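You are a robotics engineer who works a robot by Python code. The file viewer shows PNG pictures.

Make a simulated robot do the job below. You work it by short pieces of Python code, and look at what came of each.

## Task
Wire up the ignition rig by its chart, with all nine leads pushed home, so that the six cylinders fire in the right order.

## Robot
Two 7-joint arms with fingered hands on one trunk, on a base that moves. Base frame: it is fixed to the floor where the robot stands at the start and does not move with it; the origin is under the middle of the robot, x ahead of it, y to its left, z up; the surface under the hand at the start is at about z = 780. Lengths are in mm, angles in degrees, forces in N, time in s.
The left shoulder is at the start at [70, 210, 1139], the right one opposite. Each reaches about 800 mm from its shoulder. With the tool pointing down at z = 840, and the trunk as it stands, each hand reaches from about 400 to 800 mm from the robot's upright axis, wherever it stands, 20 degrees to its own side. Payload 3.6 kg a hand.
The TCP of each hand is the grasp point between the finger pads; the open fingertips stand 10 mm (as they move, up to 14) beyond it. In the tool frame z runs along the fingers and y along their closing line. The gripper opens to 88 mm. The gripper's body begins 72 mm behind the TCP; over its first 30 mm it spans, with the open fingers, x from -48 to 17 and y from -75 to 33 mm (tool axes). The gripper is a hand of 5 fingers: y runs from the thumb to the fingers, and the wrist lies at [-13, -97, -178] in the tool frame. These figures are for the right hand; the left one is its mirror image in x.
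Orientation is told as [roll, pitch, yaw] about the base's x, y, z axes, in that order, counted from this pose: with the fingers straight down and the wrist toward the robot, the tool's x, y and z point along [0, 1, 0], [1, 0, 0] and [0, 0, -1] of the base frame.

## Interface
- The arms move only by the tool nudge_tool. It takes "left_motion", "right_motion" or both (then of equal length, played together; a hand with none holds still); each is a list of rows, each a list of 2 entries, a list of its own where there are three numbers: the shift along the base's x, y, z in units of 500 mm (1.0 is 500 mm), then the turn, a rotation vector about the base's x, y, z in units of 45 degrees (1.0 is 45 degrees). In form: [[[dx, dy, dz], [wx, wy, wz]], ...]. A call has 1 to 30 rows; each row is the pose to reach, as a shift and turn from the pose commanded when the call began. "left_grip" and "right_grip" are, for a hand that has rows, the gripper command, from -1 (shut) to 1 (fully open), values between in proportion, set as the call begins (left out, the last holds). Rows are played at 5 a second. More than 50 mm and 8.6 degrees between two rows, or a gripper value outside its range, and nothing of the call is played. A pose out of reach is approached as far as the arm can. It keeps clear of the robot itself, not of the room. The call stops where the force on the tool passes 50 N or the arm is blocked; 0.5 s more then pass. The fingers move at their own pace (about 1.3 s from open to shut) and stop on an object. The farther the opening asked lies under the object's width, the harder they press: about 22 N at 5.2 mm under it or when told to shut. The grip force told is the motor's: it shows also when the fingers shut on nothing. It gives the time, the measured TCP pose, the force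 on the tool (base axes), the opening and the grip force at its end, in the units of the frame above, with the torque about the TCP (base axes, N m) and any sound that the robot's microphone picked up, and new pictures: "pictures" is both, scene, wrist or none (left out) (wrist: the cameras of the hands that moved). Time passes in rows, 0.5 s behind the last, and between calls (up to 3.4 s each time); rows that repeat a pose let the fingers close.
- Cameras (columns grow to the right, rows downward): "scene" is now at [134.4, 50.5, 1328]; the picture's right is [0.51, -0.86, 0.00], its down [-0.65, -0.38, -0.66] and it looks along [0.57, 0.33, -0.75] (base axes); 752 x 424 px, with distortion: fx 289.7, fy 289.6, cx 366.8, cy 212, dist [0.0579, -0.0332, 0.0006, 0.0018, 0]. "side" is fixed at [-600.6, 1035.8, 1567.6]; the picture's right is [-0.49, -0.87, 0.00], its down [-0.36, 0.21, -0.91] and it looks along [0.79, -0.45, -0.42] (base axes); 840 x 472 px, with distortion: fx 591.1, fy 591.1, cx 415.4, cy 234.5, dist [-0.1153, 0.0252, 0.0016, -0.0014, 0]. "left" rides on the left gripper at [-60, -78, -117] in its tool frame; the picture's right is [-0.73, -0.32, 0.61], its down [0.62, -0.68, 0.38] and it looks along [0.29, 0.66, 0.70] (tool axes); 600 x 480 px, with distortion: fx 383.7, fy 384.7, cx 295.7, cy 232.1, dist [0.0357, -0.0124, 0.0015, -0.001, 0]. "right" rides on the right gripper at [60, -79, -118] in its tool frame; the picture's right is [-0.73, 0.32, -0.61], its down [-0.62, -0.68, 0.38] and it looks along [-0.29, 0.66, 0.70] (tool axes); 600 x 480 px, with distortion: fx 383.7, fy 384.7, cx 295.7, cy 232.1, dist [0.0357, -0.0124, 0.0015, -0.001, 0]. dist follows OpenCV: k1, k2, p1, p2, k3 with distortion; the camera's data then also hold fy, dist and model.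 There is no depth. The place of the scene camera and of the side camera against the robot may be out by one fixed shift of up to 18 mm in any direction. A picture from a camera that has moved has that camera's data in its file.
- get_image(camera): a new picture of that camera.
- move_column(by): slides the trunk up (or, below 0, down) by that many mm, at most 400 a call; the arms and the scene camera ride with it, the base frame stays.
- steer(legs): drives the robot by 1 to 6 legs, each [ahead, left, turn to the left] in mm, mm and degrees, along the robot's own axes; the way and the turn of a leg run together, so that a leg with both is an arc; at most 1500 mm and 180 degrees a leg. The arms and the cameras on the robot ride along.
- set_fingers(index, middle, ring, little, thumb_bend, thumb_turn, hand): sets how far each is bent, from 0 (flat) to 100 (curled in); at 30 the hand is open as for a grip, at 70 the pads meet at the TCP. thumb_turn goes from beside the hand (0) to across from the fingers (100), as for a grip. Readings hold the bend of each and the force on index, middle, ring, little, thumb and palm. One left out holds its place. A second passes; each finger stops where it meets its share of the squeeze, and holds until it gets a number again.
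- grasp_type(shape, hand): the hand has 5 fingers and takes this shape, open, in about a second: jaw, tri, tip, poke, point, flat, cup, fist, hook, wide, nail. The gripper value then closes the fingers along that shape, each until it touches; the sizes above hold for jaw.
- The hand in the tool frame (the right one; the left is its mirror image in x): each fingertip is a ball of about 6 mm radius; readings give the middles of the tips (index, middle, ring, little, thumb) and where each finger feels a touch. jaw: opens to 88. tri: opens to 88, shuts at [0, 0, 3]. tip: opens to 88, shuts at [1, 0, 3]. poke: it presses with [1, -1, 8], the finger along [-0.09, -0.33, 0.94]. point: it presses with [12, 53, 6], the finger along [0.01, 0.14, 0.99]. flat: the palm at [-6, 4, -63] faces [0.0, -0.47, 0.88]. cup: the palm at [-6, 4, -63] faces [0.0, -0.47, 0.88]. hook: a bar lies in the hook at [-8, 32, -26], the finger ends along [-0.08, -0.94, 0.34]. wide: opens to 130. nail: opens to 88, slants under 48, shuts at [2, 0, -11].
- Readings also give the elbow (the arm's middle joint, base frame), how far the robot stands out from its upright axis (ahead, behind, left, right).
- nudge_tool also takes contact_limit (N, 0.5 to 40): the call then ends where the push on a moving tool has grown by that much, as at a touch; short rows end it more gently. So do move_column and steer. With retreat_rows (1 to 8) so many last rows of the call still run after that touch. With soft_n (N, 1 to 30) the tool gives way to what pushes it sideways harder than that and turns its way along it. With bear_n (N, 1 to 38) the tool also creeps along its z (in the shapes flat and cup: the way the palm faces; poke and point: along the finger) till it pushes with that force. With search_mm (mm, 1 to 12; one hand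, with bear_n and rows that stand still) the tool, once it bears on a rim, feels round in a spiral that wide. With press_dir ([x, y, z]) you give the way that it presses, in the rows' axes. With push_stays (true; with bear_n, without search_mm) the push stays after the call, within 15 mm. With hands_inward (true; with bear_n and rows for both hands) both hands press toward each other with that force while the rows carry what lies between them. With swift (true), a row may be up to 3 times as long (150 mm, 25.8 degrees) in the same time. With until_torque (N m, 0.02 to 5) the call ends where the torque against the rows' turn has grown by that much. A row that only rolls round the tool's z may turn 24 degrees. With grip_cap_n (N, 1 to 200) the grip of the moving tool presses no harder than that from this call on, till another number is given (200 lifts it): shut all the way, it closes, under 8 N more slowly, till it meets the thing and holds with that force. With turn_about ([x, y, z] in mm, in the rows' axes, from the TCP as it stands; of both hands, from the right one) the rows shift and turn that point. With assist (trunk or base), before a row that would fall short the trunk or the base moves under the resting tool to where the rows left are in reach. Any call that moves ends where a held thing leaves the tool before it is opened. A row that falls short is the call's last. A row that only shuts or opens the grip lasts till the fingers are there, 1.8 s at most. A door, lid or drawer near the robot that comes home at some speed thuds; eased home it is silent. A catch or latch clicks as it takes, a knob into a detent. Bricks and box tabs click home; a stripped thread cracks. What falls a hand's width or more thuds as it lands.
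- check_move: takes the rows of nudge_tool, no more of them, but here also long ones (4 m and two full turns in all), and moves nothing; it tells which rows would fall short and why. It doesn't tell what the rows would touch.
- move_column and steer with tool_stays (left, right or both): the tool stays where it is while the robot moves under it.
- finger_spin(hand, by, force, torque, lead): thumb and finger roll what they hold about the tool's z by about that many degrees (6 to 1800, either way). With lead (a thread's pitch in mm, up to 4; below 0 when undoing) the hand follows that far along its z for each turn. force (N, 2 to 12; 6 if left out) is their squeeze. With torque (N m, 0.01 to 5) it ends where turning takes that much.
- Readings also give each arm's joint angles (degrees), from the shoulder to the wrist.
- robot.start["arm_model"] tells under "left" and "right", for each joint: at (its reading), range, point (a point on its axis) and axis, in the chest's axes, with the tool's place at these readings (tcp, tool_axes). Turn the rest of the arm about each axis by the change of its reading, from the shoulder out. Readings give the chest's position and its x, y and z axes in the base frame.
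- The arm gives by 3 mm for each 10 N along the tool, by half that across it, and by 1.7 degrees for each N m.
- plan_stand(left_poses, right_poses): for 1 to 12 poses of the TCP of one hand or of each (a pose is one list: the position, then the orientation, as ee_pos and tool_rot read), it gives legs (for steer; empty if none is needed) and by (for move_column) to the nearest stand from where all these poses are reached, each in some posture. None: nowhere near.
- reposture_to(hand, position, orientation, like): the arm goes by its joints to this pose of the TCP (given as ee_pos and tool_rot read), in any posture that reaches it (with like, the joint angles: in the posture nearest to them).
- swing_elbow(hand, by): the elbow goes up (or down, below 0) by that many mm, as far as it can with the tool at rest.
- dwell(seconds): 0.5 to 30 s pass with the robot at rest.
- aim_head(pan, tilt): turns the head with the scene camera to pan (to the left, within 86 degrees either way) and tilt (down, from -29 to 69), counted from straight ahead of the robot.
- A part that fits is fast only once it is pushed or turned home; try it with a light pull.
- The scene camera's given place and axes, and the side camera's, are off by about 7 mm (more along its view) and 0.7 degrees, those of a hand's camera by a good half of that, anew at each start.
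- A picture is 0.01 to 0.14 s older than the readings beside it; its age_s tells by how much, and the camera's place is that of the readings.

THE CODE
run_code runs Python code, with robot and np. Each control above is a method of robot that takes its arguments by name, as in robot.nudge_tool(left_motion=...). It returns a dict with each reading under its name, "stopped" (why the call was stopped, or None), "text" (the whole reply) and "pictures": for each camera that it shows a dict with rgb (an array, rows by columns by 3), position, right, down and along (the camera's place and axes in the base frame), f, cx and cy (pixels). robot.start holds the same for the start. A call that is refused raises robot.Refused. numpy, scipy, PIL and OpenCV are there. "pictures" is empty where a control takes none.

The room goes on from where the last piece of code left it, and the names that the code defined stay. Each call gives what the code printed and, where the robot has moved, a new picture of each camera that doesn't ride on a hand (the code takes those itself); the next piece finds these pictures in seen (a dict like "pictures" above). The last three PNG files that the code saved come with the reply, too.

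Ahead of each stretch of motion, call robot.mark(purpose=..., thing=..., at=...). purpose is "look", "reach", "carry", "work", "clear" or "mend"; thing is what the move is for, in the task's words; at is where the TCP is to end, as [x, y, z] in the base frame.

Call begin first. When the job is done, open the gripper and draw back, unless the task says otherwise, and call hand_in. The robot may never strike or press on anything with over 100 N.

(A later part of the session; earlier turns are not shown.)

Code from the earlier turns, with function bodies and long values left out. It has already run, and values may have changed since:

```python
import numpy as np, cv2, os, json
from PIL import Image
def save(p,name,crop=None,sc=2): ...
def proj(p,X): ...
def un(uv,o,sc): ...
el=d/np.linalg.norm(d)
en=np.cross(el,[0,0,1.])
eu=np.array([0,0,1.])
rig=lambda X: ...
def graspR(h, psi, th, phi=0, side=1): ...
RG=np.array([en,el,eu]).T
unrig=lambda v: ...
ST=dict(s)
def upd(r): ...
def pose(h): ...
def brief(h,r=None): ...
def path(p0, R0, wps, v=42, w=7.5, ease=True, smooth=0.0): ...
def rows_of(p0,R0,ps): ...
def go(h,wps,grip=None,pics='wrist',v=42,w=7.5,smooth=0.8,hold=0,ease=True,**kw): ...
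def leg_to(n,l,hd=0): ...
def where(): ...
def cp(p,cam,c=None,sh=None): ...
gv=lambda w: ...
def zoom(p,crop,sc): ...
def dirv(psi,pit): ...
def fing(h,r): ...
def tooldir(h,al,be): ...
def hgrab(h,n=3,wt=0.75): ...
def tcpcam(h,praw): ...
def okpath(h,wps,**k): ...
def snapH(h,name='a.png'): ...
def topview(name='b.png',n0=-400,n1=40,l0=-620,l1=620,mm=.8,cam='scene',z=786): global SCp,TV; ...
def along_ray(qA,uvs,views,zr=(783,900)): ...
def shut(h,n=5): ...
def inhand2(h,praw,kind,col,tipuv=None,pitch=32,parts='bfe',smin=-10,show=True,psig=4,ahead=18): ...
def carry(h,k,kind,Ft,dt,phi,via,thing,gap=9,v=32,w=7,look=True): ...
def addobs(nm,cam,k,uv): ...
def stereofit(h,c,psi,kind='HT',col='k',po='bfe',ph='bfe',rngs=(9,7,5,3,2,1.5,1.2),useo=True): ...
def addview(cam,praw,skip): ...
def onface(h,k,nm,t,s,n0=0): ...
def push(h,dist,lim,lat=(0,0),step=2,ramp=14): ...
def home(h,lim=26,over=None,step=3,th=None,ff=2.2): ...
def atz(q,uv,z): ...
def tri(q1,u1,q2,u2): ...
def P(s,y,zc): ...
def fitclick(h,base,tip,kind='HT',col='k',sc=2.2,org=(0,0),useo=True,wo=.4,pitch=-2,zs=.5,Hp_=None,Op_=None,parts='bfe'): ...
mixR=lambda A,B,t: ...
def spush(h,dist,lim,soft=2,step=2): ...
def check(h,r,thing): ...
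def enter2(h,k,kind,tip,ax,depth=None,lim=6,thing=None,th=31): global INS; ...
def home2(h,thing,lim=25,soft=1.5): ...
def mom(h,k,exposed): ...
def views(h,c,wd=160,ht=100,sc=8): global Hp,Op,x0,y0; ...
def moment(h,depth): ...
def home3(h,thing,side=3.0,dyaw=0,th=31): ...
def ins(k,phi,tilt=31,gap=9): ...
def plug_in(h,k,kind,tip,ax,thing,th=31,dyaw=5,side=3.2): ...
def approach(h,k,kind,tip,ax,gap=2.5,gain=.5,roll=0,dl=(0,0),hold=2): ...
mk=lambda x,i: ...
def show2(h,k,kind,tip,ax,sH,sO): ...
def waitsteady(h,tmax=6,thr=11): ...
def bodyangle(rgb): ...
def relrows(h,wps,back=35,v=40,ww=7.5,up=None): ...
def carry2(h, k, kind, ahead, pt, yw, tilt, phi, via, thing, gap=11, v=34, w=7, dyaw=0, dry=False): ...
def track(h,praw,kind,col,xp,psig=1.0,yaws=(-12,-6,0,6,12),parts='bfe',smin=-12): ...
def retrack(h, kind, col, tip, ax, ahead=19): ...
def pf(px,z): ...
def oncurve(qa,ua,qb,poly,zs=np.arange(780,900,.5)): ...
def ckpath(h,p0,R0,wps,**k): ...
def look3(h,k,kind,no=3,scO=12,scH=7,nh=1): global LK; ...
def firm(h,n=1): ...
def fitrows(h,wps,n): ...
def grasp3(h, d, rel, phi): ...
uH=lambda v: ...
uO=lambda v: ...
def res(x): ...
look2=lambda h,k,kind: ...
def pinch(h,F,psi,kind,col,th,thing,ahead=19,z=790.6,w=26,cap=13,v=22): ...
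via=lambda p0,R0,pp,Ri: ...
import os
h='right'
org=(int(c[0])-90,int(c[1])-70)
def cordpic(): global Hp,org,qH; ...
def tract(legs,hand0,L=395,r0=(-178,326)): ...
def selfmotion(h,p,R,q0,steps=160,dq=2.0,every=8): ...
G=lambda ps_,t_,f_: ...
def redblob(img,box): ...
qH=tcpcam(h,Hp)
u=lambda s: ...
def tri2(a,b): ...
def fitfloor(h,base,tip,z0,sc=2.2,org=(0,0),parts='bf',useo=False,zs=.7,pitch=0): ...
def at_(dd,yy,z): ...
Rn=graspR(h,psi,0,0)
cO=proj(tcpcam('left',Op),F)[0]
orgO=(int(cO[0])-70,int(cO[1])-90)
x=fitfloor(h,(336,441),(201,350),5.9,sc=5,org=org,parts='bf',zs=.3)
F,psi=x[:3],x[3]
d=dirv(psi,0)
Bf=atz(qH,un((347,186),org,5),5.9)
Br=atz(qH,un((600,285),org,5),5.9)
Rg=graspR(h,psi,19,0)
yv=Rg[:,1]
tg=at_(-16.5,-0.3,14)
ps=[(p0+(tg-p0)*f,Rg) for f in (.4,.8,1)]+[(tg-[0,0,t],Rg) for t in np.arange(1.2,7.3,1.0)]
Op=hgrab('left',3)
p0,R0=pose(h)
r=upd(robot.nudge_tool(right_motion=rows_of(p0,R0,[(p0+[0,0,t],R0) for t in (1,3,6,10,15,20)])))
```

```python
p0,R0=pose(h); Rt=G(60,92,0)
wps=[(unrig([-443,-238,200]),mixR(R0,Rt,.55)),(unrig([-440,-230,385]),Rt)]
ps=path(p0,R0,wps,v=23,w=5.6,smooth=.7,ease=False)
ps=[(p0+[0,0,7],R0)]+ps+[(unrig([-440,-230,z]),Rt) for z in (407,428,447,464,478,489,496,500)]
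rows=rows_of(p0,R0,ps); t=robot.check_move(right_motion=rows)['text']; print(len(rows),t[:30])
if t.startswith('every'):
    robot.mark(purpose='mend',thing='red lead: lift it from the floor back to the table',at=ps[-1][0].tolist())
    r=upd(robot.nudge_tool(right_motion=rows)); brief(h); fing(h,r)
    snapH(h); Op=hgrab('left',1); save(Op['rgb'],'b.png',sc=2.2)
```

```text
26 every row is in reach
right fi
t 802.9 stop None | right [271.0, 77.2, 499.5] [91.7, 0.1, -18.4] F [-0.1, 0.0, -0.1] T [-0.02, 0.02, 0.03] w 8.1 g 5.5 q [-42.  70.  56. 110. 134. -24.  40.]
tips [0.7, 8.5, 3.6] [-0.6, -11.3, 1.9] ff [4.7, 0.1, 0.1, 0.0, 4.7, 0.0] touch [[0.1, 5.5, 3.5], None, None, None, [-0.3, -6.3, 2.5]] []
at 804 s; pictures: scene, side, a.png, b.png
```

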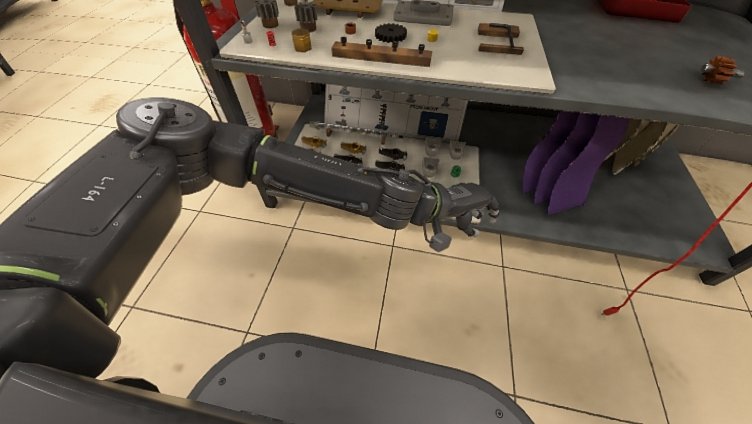

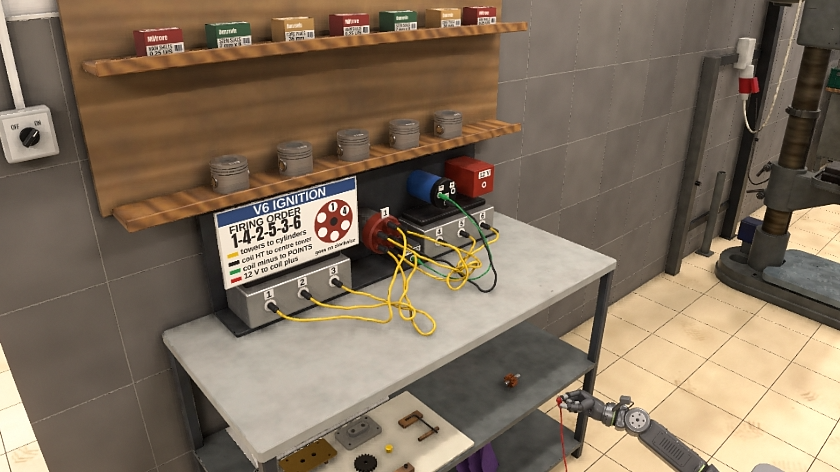

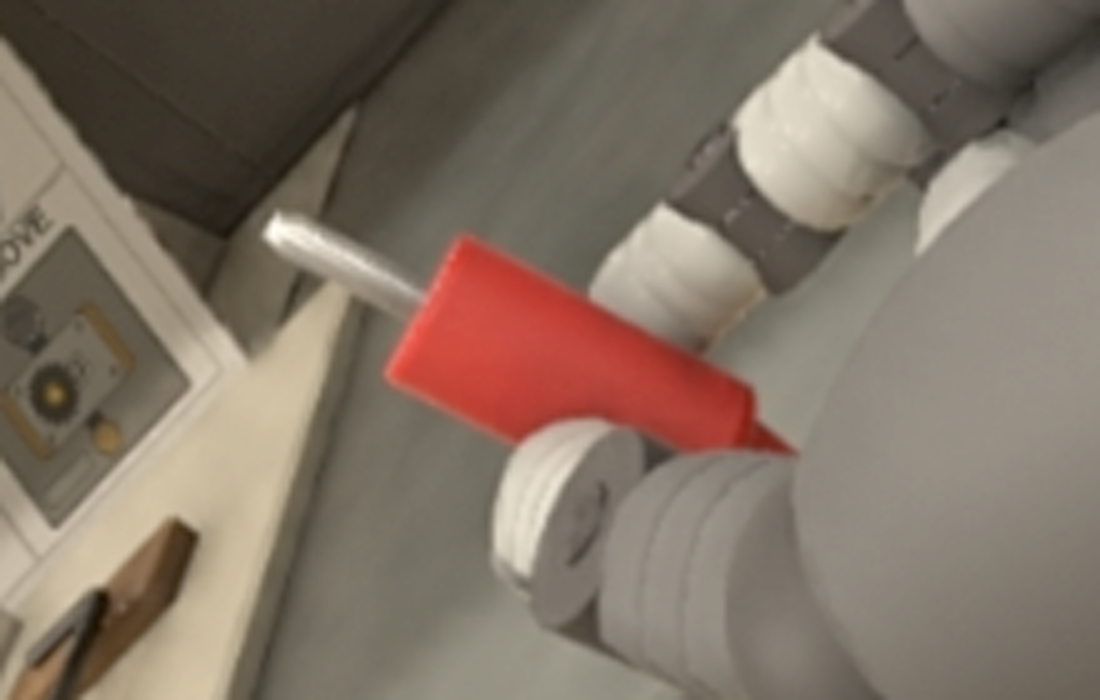

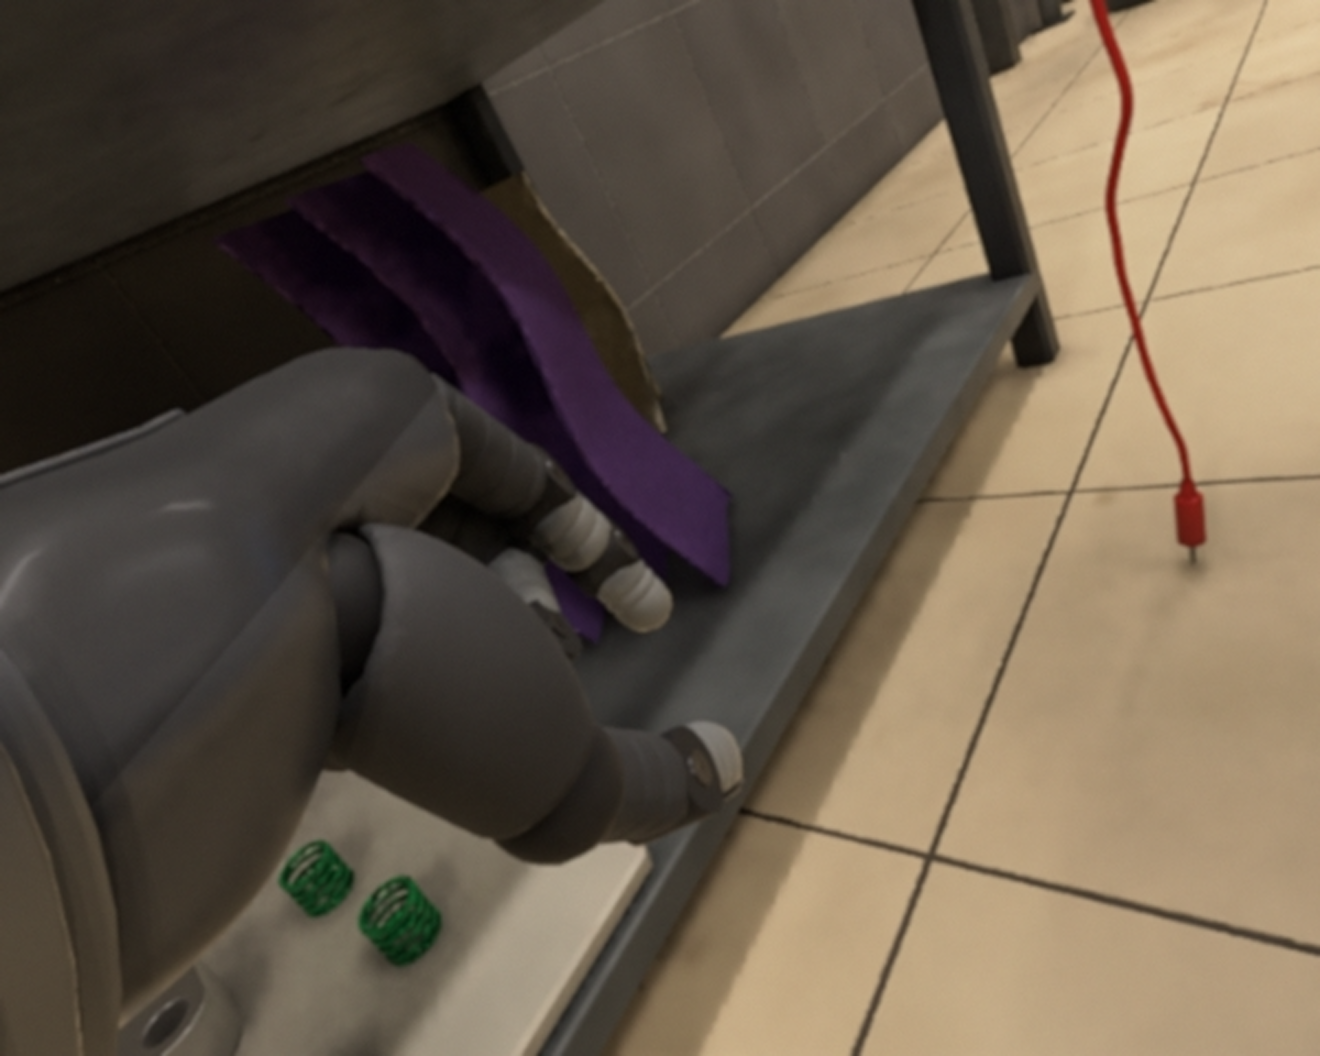

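```python
qO=tcpcam('left',Op); Bt=atz(qO,un((1193,563),(0,0),2.2),1); print('B tip',rig(Bt),'neck',rig(atz(qO,un((1187,480),(0,0),2.2),42)))
p0,R0=pose(h); print('tcp',rig(p0),'tail',rig(p0+R0@(np.array([.5,0,3])-20*tooldir(h,18,0))))
Rt=R0
for nm,Re in {'a':G(5,32,14),'b':G(10,40,14),'c':G(0,30,20)}.items():
    wps=[(unrig([-440,-230,550]),Rt),(unrig([-250,10,550]),Rt),(unrig([-245,-130,440]),mixR(Rt,Re,.4)),(unrig([-225,-300,220]),Re),
         (unrig([-225-226,-300+83,220]),Re),(unrig([-50-226,-360+83,172]),G(0,26,14))]
    print(nm,okpath(h,wps,v=48,w=8.4))
```

```text
B tip [-473.8 -284.8    1. ] neck [-475.6 -300.9   42. ]
tcp [-440.3 -230.6  499.5] tail [-441.7 -232.8  480.9]
a (28, 'every row is in reach')
b (28, 'every row is in reach')
c (28, 'every row is in reach')
at 805 s; pictures: scene, side
```

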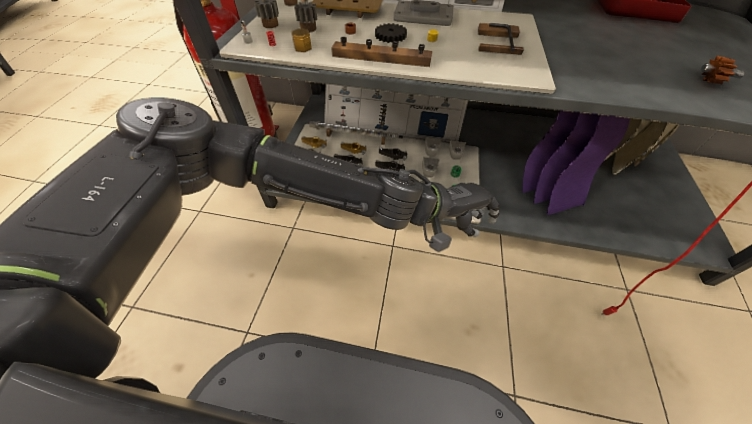

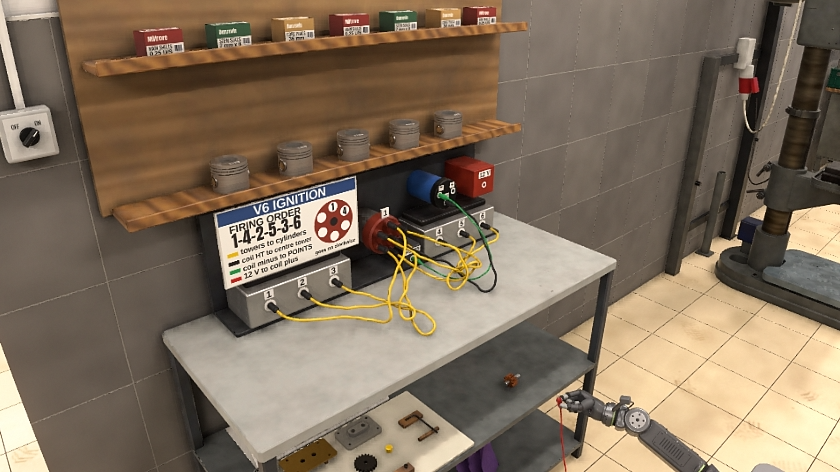

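```python
p0,R0=pose(h); e=-31*en-56*el+5*eu
ps=[(p0+e*f,R0) for f in (.08,.3,.6,.85,1,1)]
robot.mark(purpose='mend',thing='red lead: lift it from the floor back to the table',at=(p0+e+[0,0,800]).tolist())
r=upd(robot.nudge_tool(right_motion=rows_of(p0,R0,ps))); brief(h); fing(h,r)
if not r['stopped']:
    r=upd(robot.move_column(by=400)); brief(h); fing(h,r)
if not r['stopped']:
    r=upd(robot.move_column(by=400)); brief(h); fing(h,r)
print(rig(pose(h)[0]),ST['trunk travel left (down, up)'])
snapH(h); Op=hgrab('left',1); save(Op['rgb'],'b.png',sc=2.2)
```

```text
t 806.5 stop None | right [252.1, 17.0, 504.0] [91.7, 0.1, -18.4] F [-0.5, 0.4, 0.0] T [0.0, -0.01, 0.0] w 8.1 g 5.7 q [-40.  66.  62. 102. 137. -38.  36.]
tips [0.7, 8.5, 3.6] [-0.6, -11.3, 1.9] ff [4.7, 0.0, 0.1, 0.1, 4.6, 0.0] touch [[0.8, 5.0, 3.6], None, None, None, [0.2, -6.2, 1.3]] []
t 812.0 stop None | right [252.1, 16.9, 903.3] [91.8, 0.1, -18.4] F [-0.9, 0.7, -0.7] T [0.01, 0.03, -0.01] w 8.1 g 6.2 q [-40.  66.  62. 102. 136. -38.  36.]
tips [0.7, 8.5, 3.6] [1.4, -11.2, 1.8] ff [4.8, 0.0, 0.0, 0.0, 4.8, 0.0] touch [[1.1, 4.5, 2.9], None, None, None, [1.3, -7.0, 1.6]] []
t 817.7 stop None | right [252.3, 15.9, 1304.3] [91.8, 0.1, -18.4] F [0.0, 0.1, -1.4] T [0.03, 0.0, 0.04] w 8.1 g 6.1 q [-40.  66.  62. 103. 137. -38.  36.]
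tips [1.0, 9.7, 4.3] [0.8, -12.4, 1.9] ff [4.9, 0.0, 0.1, 0.0, 4.8, 0.1] touch [[1.2, 5.5, 2.4], None, None, None, [0.5, -6.4, 2.6]] []
[-470.9 -286.9 1304.3] [-812.0, 128.0]
at 819 s; pictures: scene, side, a.png, b.png
```

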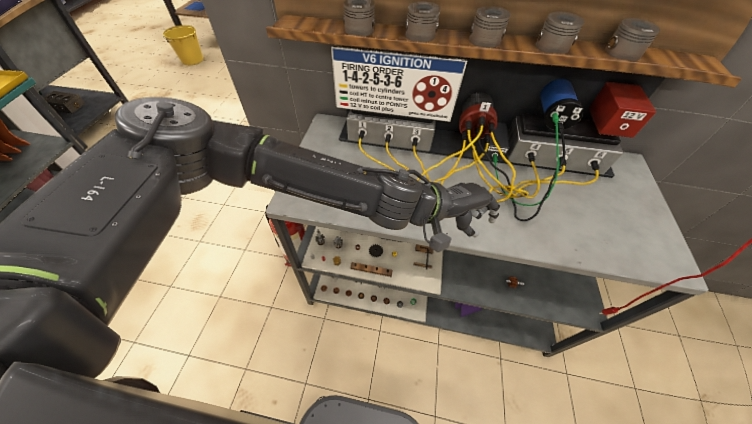

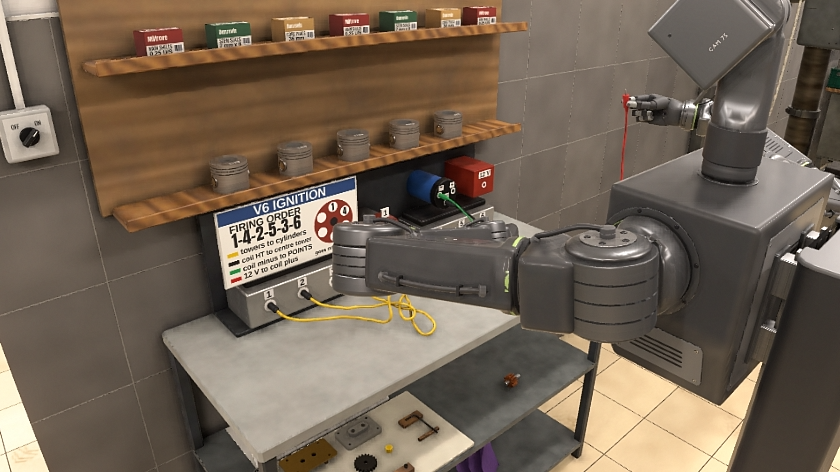

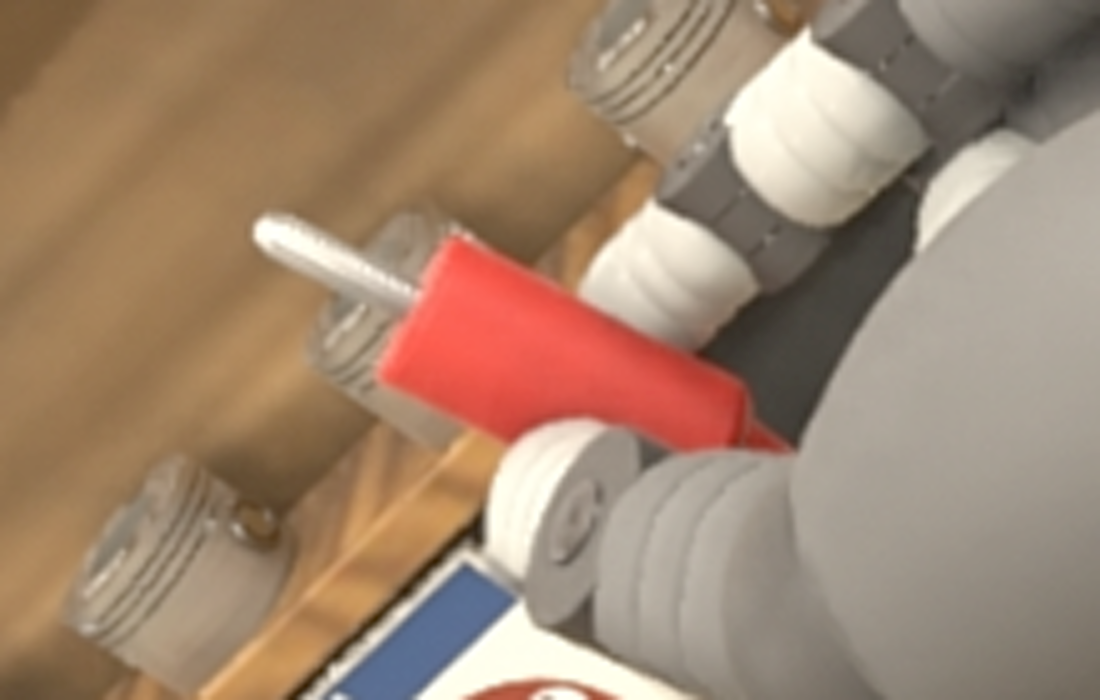

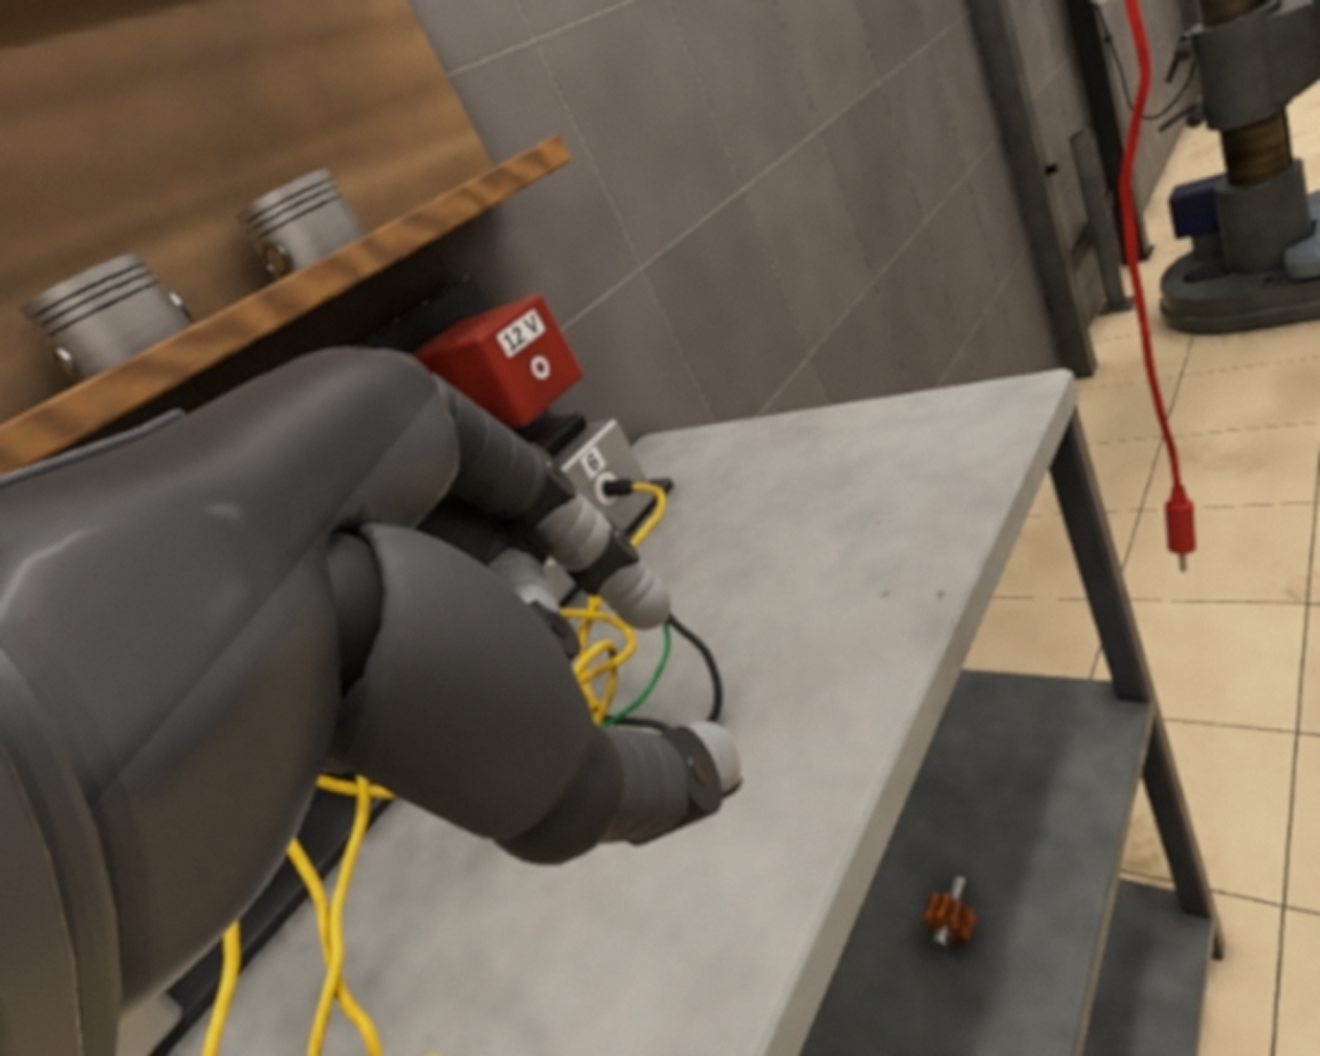

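```python
qO=tcpcam('left',Op); qS=cp(seen['scene'],'scene')
Bt,e=tri(qO,un((1183,570),(0,0),2.2),qS,(603,315)); p0,R0=pose(h); print('B tip',rig(Bt),e,'rel tcp',RG.T@(Bt-p0))
mj=lambda s:10*s**3-15*s**4+6*s**5
tgt=unrig([-272,0,1304]); N=21; ps=[]
for i in range(1,N+1):
    p=p0+(tgt-p0)*mj(i/N); p[2]=p0[2]+26*mj(min(1,i/7)); ps.append((p,R0))
pe=ps[-1][0]
for i in range(1,9):
    s=i/8; ps.append((pe+[0,0,-58*(3*s*s-2*s**3)]-el*22*max(0,(s-.55)/.45)**2,R0))
rows=rows_of(p0,R0,ps); t=robot.check_move(right_motion=rows)['text']; print(len(rows),t[:30],rig(ps[-1][0]))
if t.startswith('every') and abs((Bt-p0)[2]+510)<14:
    robot.mark(purpose='mend',thing='red lead: lay its loose end on the table',at=ps[-1][0].tolist())
    r=upd(robot.nudge_tool(right_motion=rows)); brief(h); fing(h,r)
    snapH(h); Op=hgrab('left',1); save(Op['rgb'],'b.png',sc=2.2)
```

```text
B tip [-462.5 -307.4  778.3] 1.2846686649667103 rel tcp [   8.5  -20.5 -526. ]
29 every row is in reach
right fi [-272.   -22.  1272.3]
at 819 s; pictures: scene, side
```

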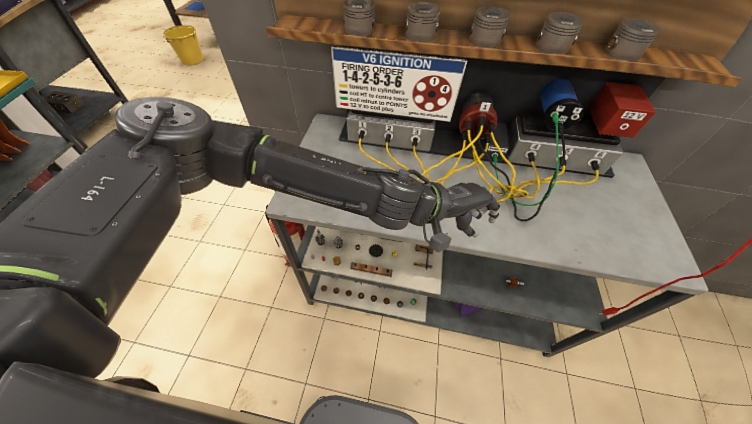

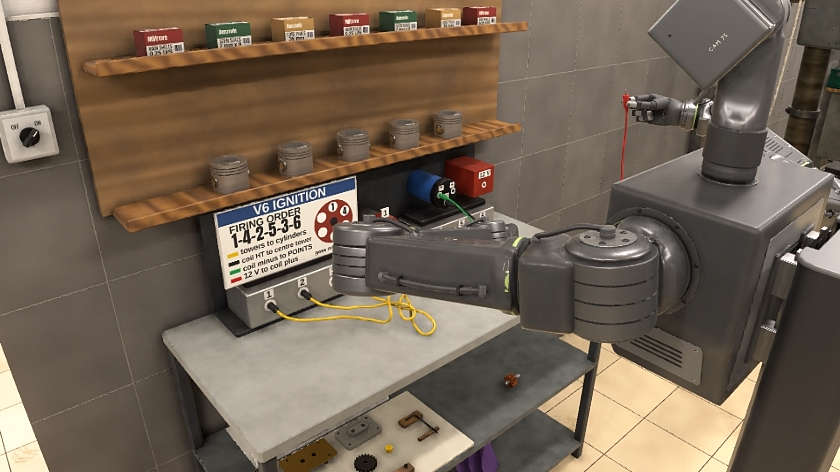

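```python
ps=[]
for i in range(1,N+1):
    p=p0+(tgt-p0)*mj(i/N); p[2]=p0[2]+40*mj(min(1,i/7)); ps.append((p,R0))
pe=ps[-1][0]
for i in range(1,10):
    s=i/9; ps.append((pe+[0,0,-72*(3*s*s-2*s**3)]-el*30*max(0,(s-.5)/.5)**1.6,R0))
rows=rows_of(p0,R0,ps); t=robot.check_move(right_motion=rows)['text']; print(len(rows),t[:30],rig(ps[-1][0]))
if t.startswith('every'):
    robot.mark(purpose='mend',thing='red lead: lay its loose end on the table',at=ps[-1][0].tolist())
    r=upd(robot.nudge_tool(right_motion=rows)); brief(h); fing(h,r)
    snapH(h); Op=hgrab('left',1); save(Op['rgb'],'b.png',sc=2.2)
```

```text
30 every row is in reach
right fi [-272.   -30.  1272.3]
t 827.3 stop None | right [395.0, 308.9, 1272.1] [91.8, 0.1, -18.4] F [0.0, -0.4, 0.7] T [-0.01, 0.0, 0.01] w 10.2 g 6.2 q [ 40.  44. -21. 102.  48. -30. 100.]
tips [1.0, 8.4, 3.4] [1.5, -10.8, 1.8] ff [5.3, 0.0, 0.1, 0.0, 5.4, 0.1] touch [[1.2, 4.9, 3.5], None, None, None, [1.1, -6.9, 1.5]] []
at 827 s; pictures: scene, side, a.png, b.png
```

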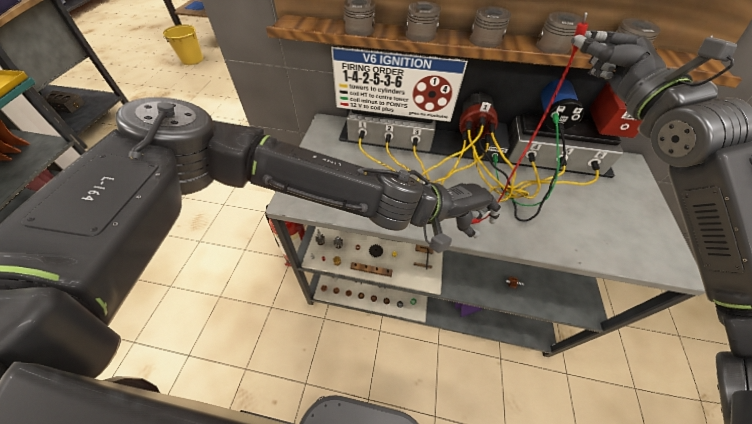

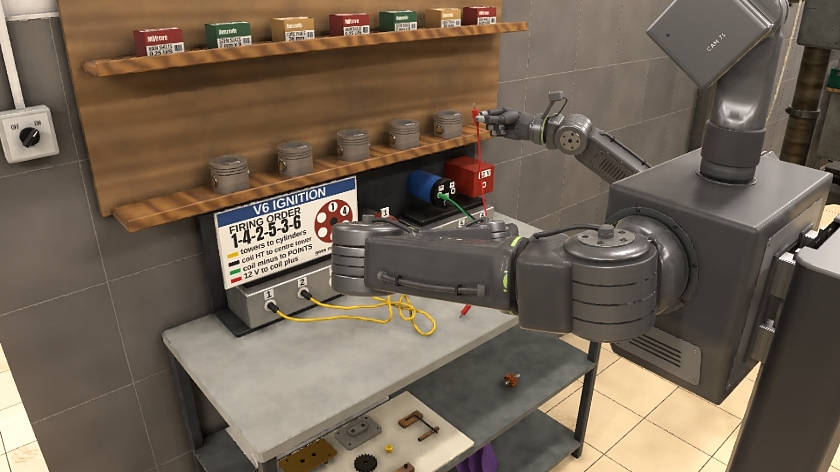

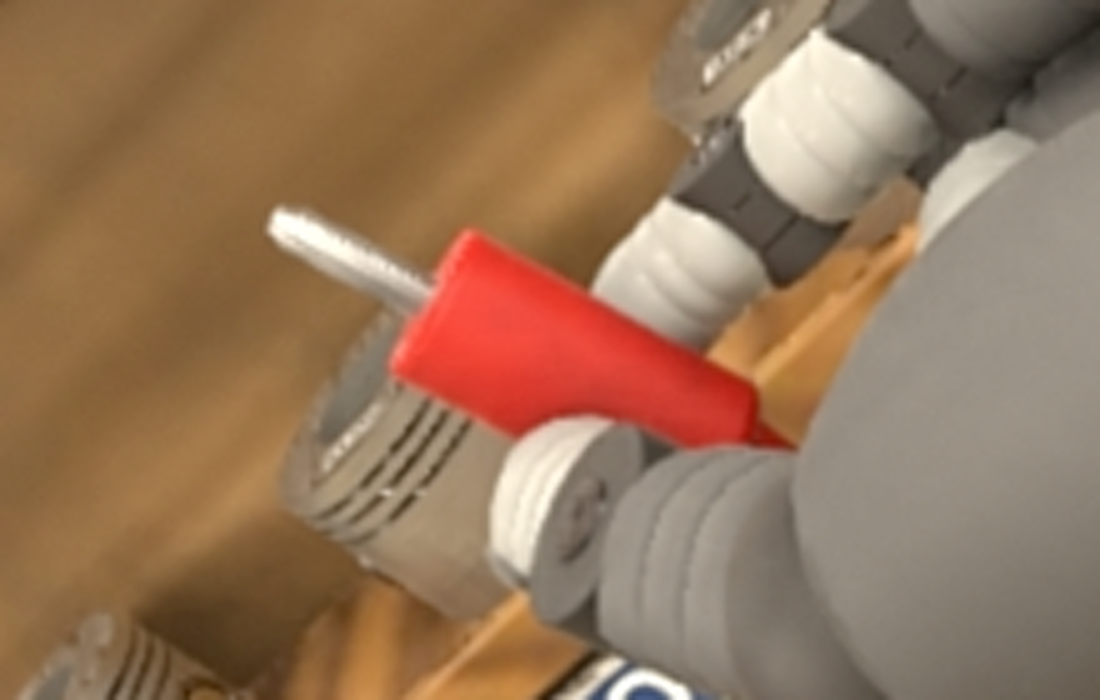

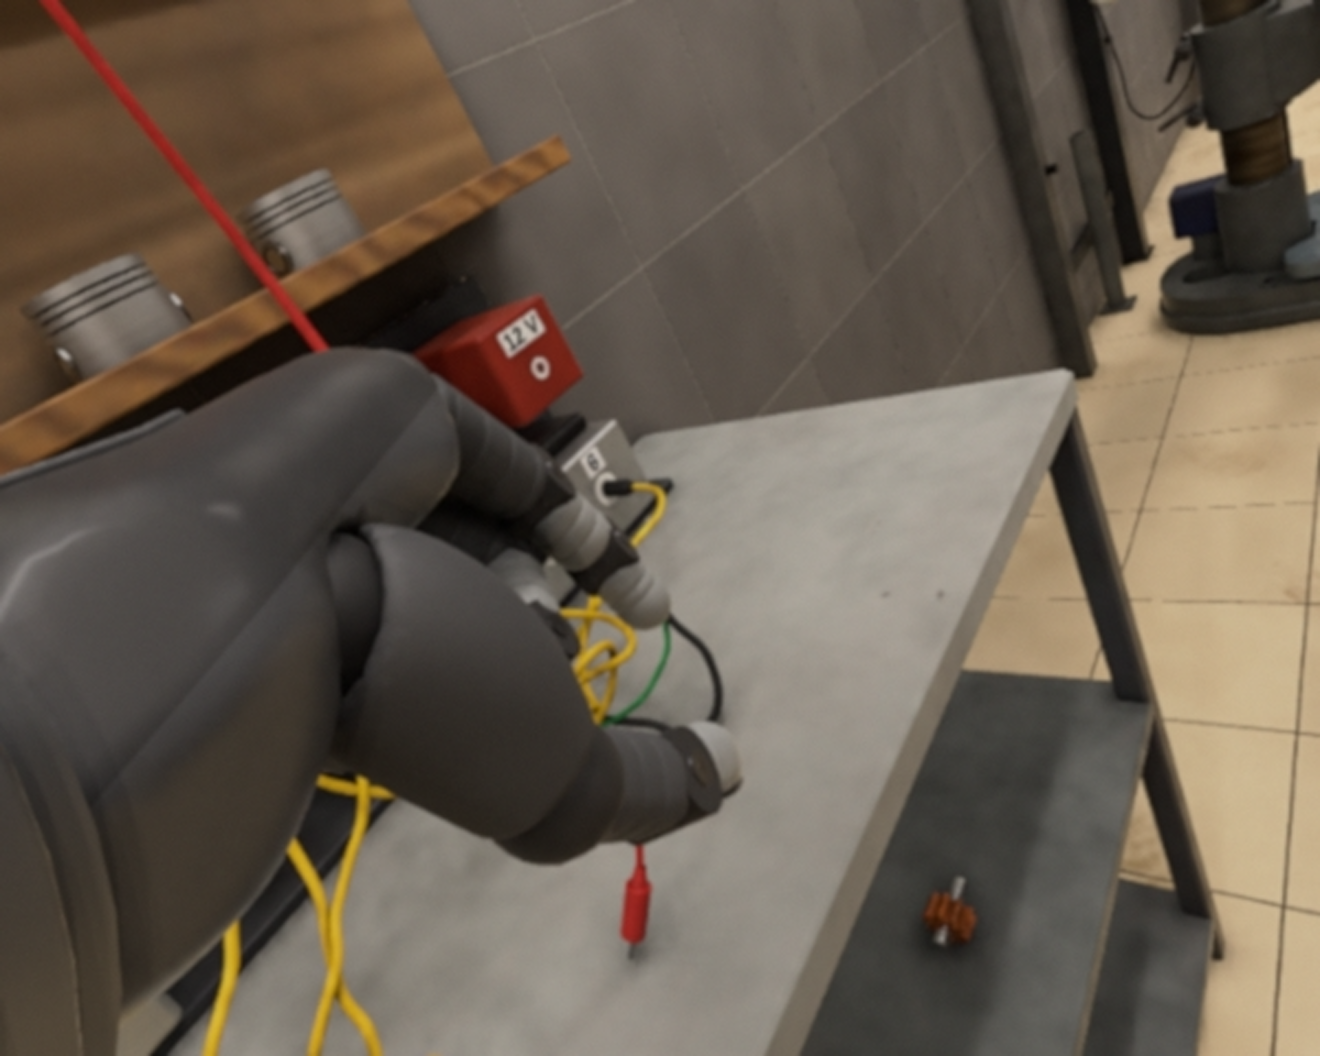

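```python
qO=tcpcam('left',Op); print('B tip',rig(atz(qO,un((631,957),(0,0),2.2),781)))
p0,R0=pose(h); ok=None
for end in ([-215,-350,1020],[-225,-335,1020],[-235,-320,1030]):
    Re=G(5,34,14)
    wps=[(unrig([-268,-150,1235]),mixR(R0,Re,.22)),(unrig([-250,-275,1135]),mixR(R0,Re,.6)),(unrig(end),Re)]
    n,t=okpath(h,wps+[(unrig([end[0]-226,end[1]+83,end[2]]),Re),(unrig([-50-226,-360+83,972]),G(0,26,14))],v=40,w=8); print(end,n,t[:200])
    if t.startswith('every'): ok=wps; break
if ok:
    robot.mark(purpose='carry',thing='red lead to the 12 V socket',at=ok[-1][0].tolist())
    r=go(h,ok,v=24,w=5,pics='none'); fing(h,r); print('elbow',rig(np.array(ST['right_elbow'])))
    snapH(h); Op=hgrab('left',1); save(Op['rgb'],'b.png',sc=2.2)
```

```text
B tip [-264.4   -4.1  781. ]
[-215, -350, 1020] 23 every row is in reach
t 832.0 stop None | right [517.6, 3.9, 1020.4] [33.8, 13.8, -73.6] F [0.7, 0.7, -0.5] T [-0.01, 0.04, 0.0] w 7.8 g 5.9 q [ 70.  35. -39.  24.  32. -54.  87.]
tips [1.4, 8.0, 2.9] [2.4, -11.5, 1.4] ff [5.4, 0.0, 0.1, 0.0, 5.4, 0.0] touch [[1.1, 4.5, 3.0], None, None, None, [1.6, -7.0, 0.6]] []
elbow [-601.6 -187.3 1205.6]
at 833 s; pictures: scene, side, a.png, b.png
```

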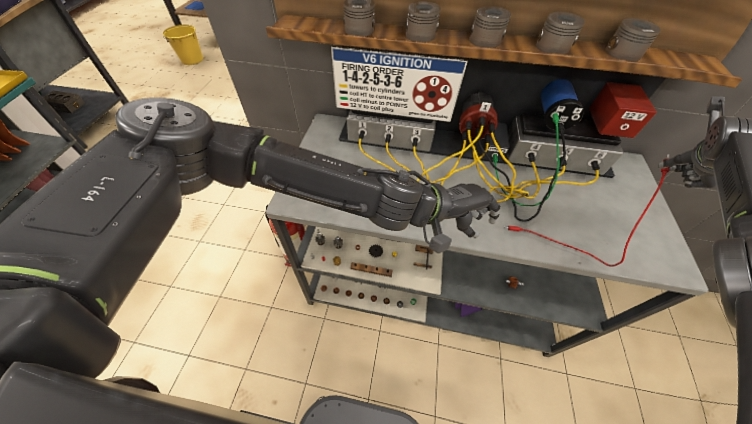

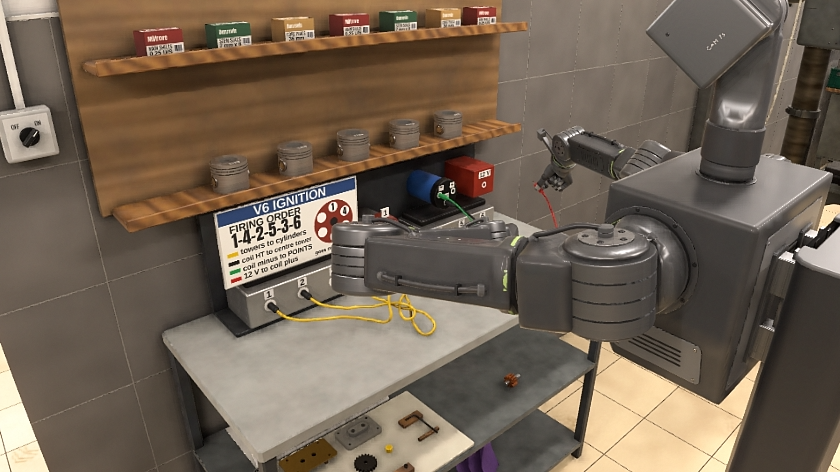

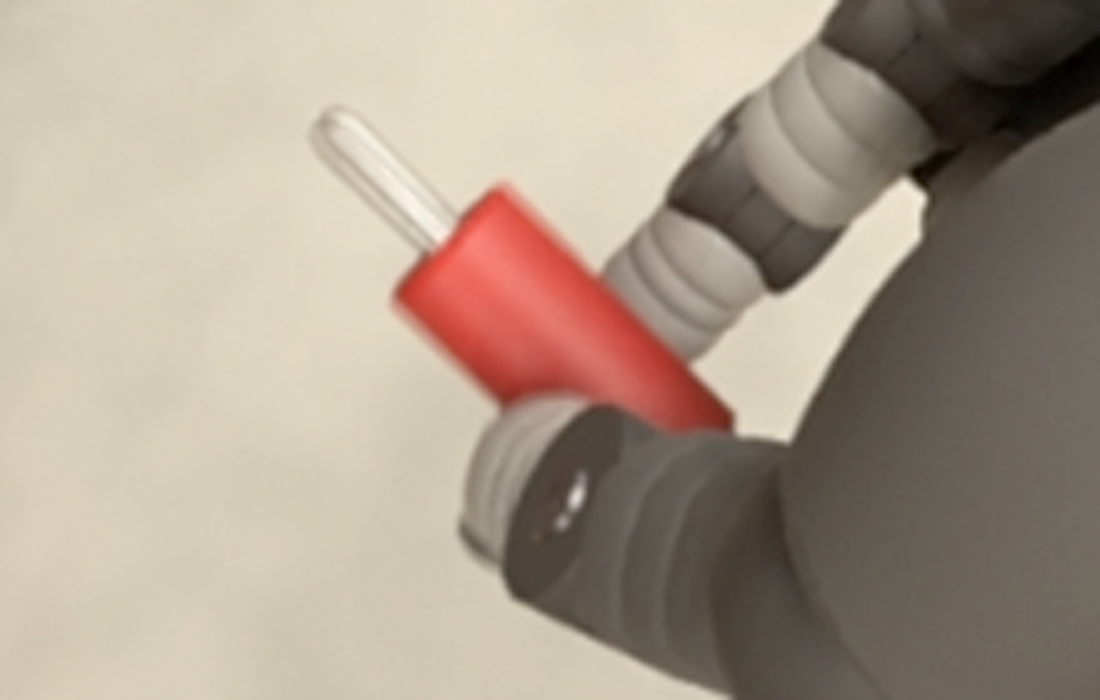

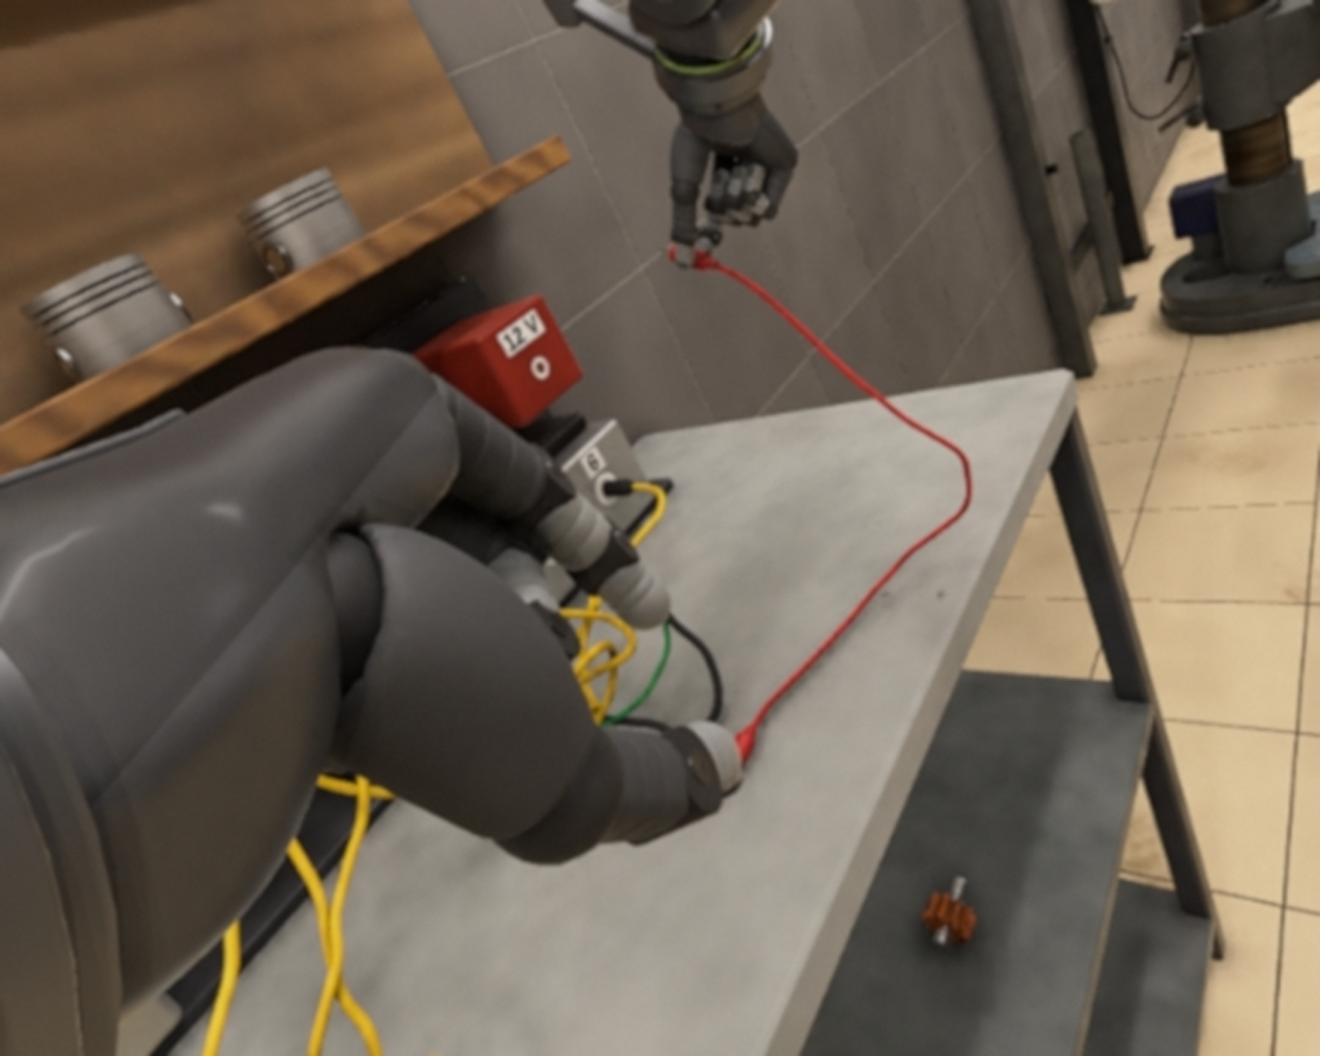

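```python
robot.mark(purpose='carry',thing='red lead to the 12 V socket',at=pose(h)[0].tolist())
r=upd(robot.steer(legs=[leg_to(-690,85,0)],tool_stays='right')); brief(h); fing(h,r); where(); print(rig(pose(h)[0]),'elbow',rig(np.array(ST['right_elbow'])))
snapH(h); Op=hgrab('left',2); save(Op['rgb'],'b.png',sc=2.2)
topview('c.png',-380,40,-600,100,.6)
```

```text
t 839.2 stop None | right [511.3, 3.9, 1021.7] [34.2, 14.0, -73.6] F [-0.1, -0.5, -0.4] T [0.02, 0.04, 0.02] w 8.7 g 5.8 q [ 18.  84. -33. 120.  39. -71. 144.]
tips [1.4, 8.0, 2.9] [1.4, -11.1, 1.7] ff [5.2, 0.0, 0.1, 0.1, 5.0, 0.0] touch [[0.8, 4.4, 3.1], None, None, None, [1.2, -6.6, 1.8]] []
robot rig [-698.7   83.7 1276.1] hd -0.3
[-219.6 -350.5 1021.7] elbow [-591.1 -431.9 1237.6]
at 839 s; pictures: scene, side, a.png, b.png, c.png
```

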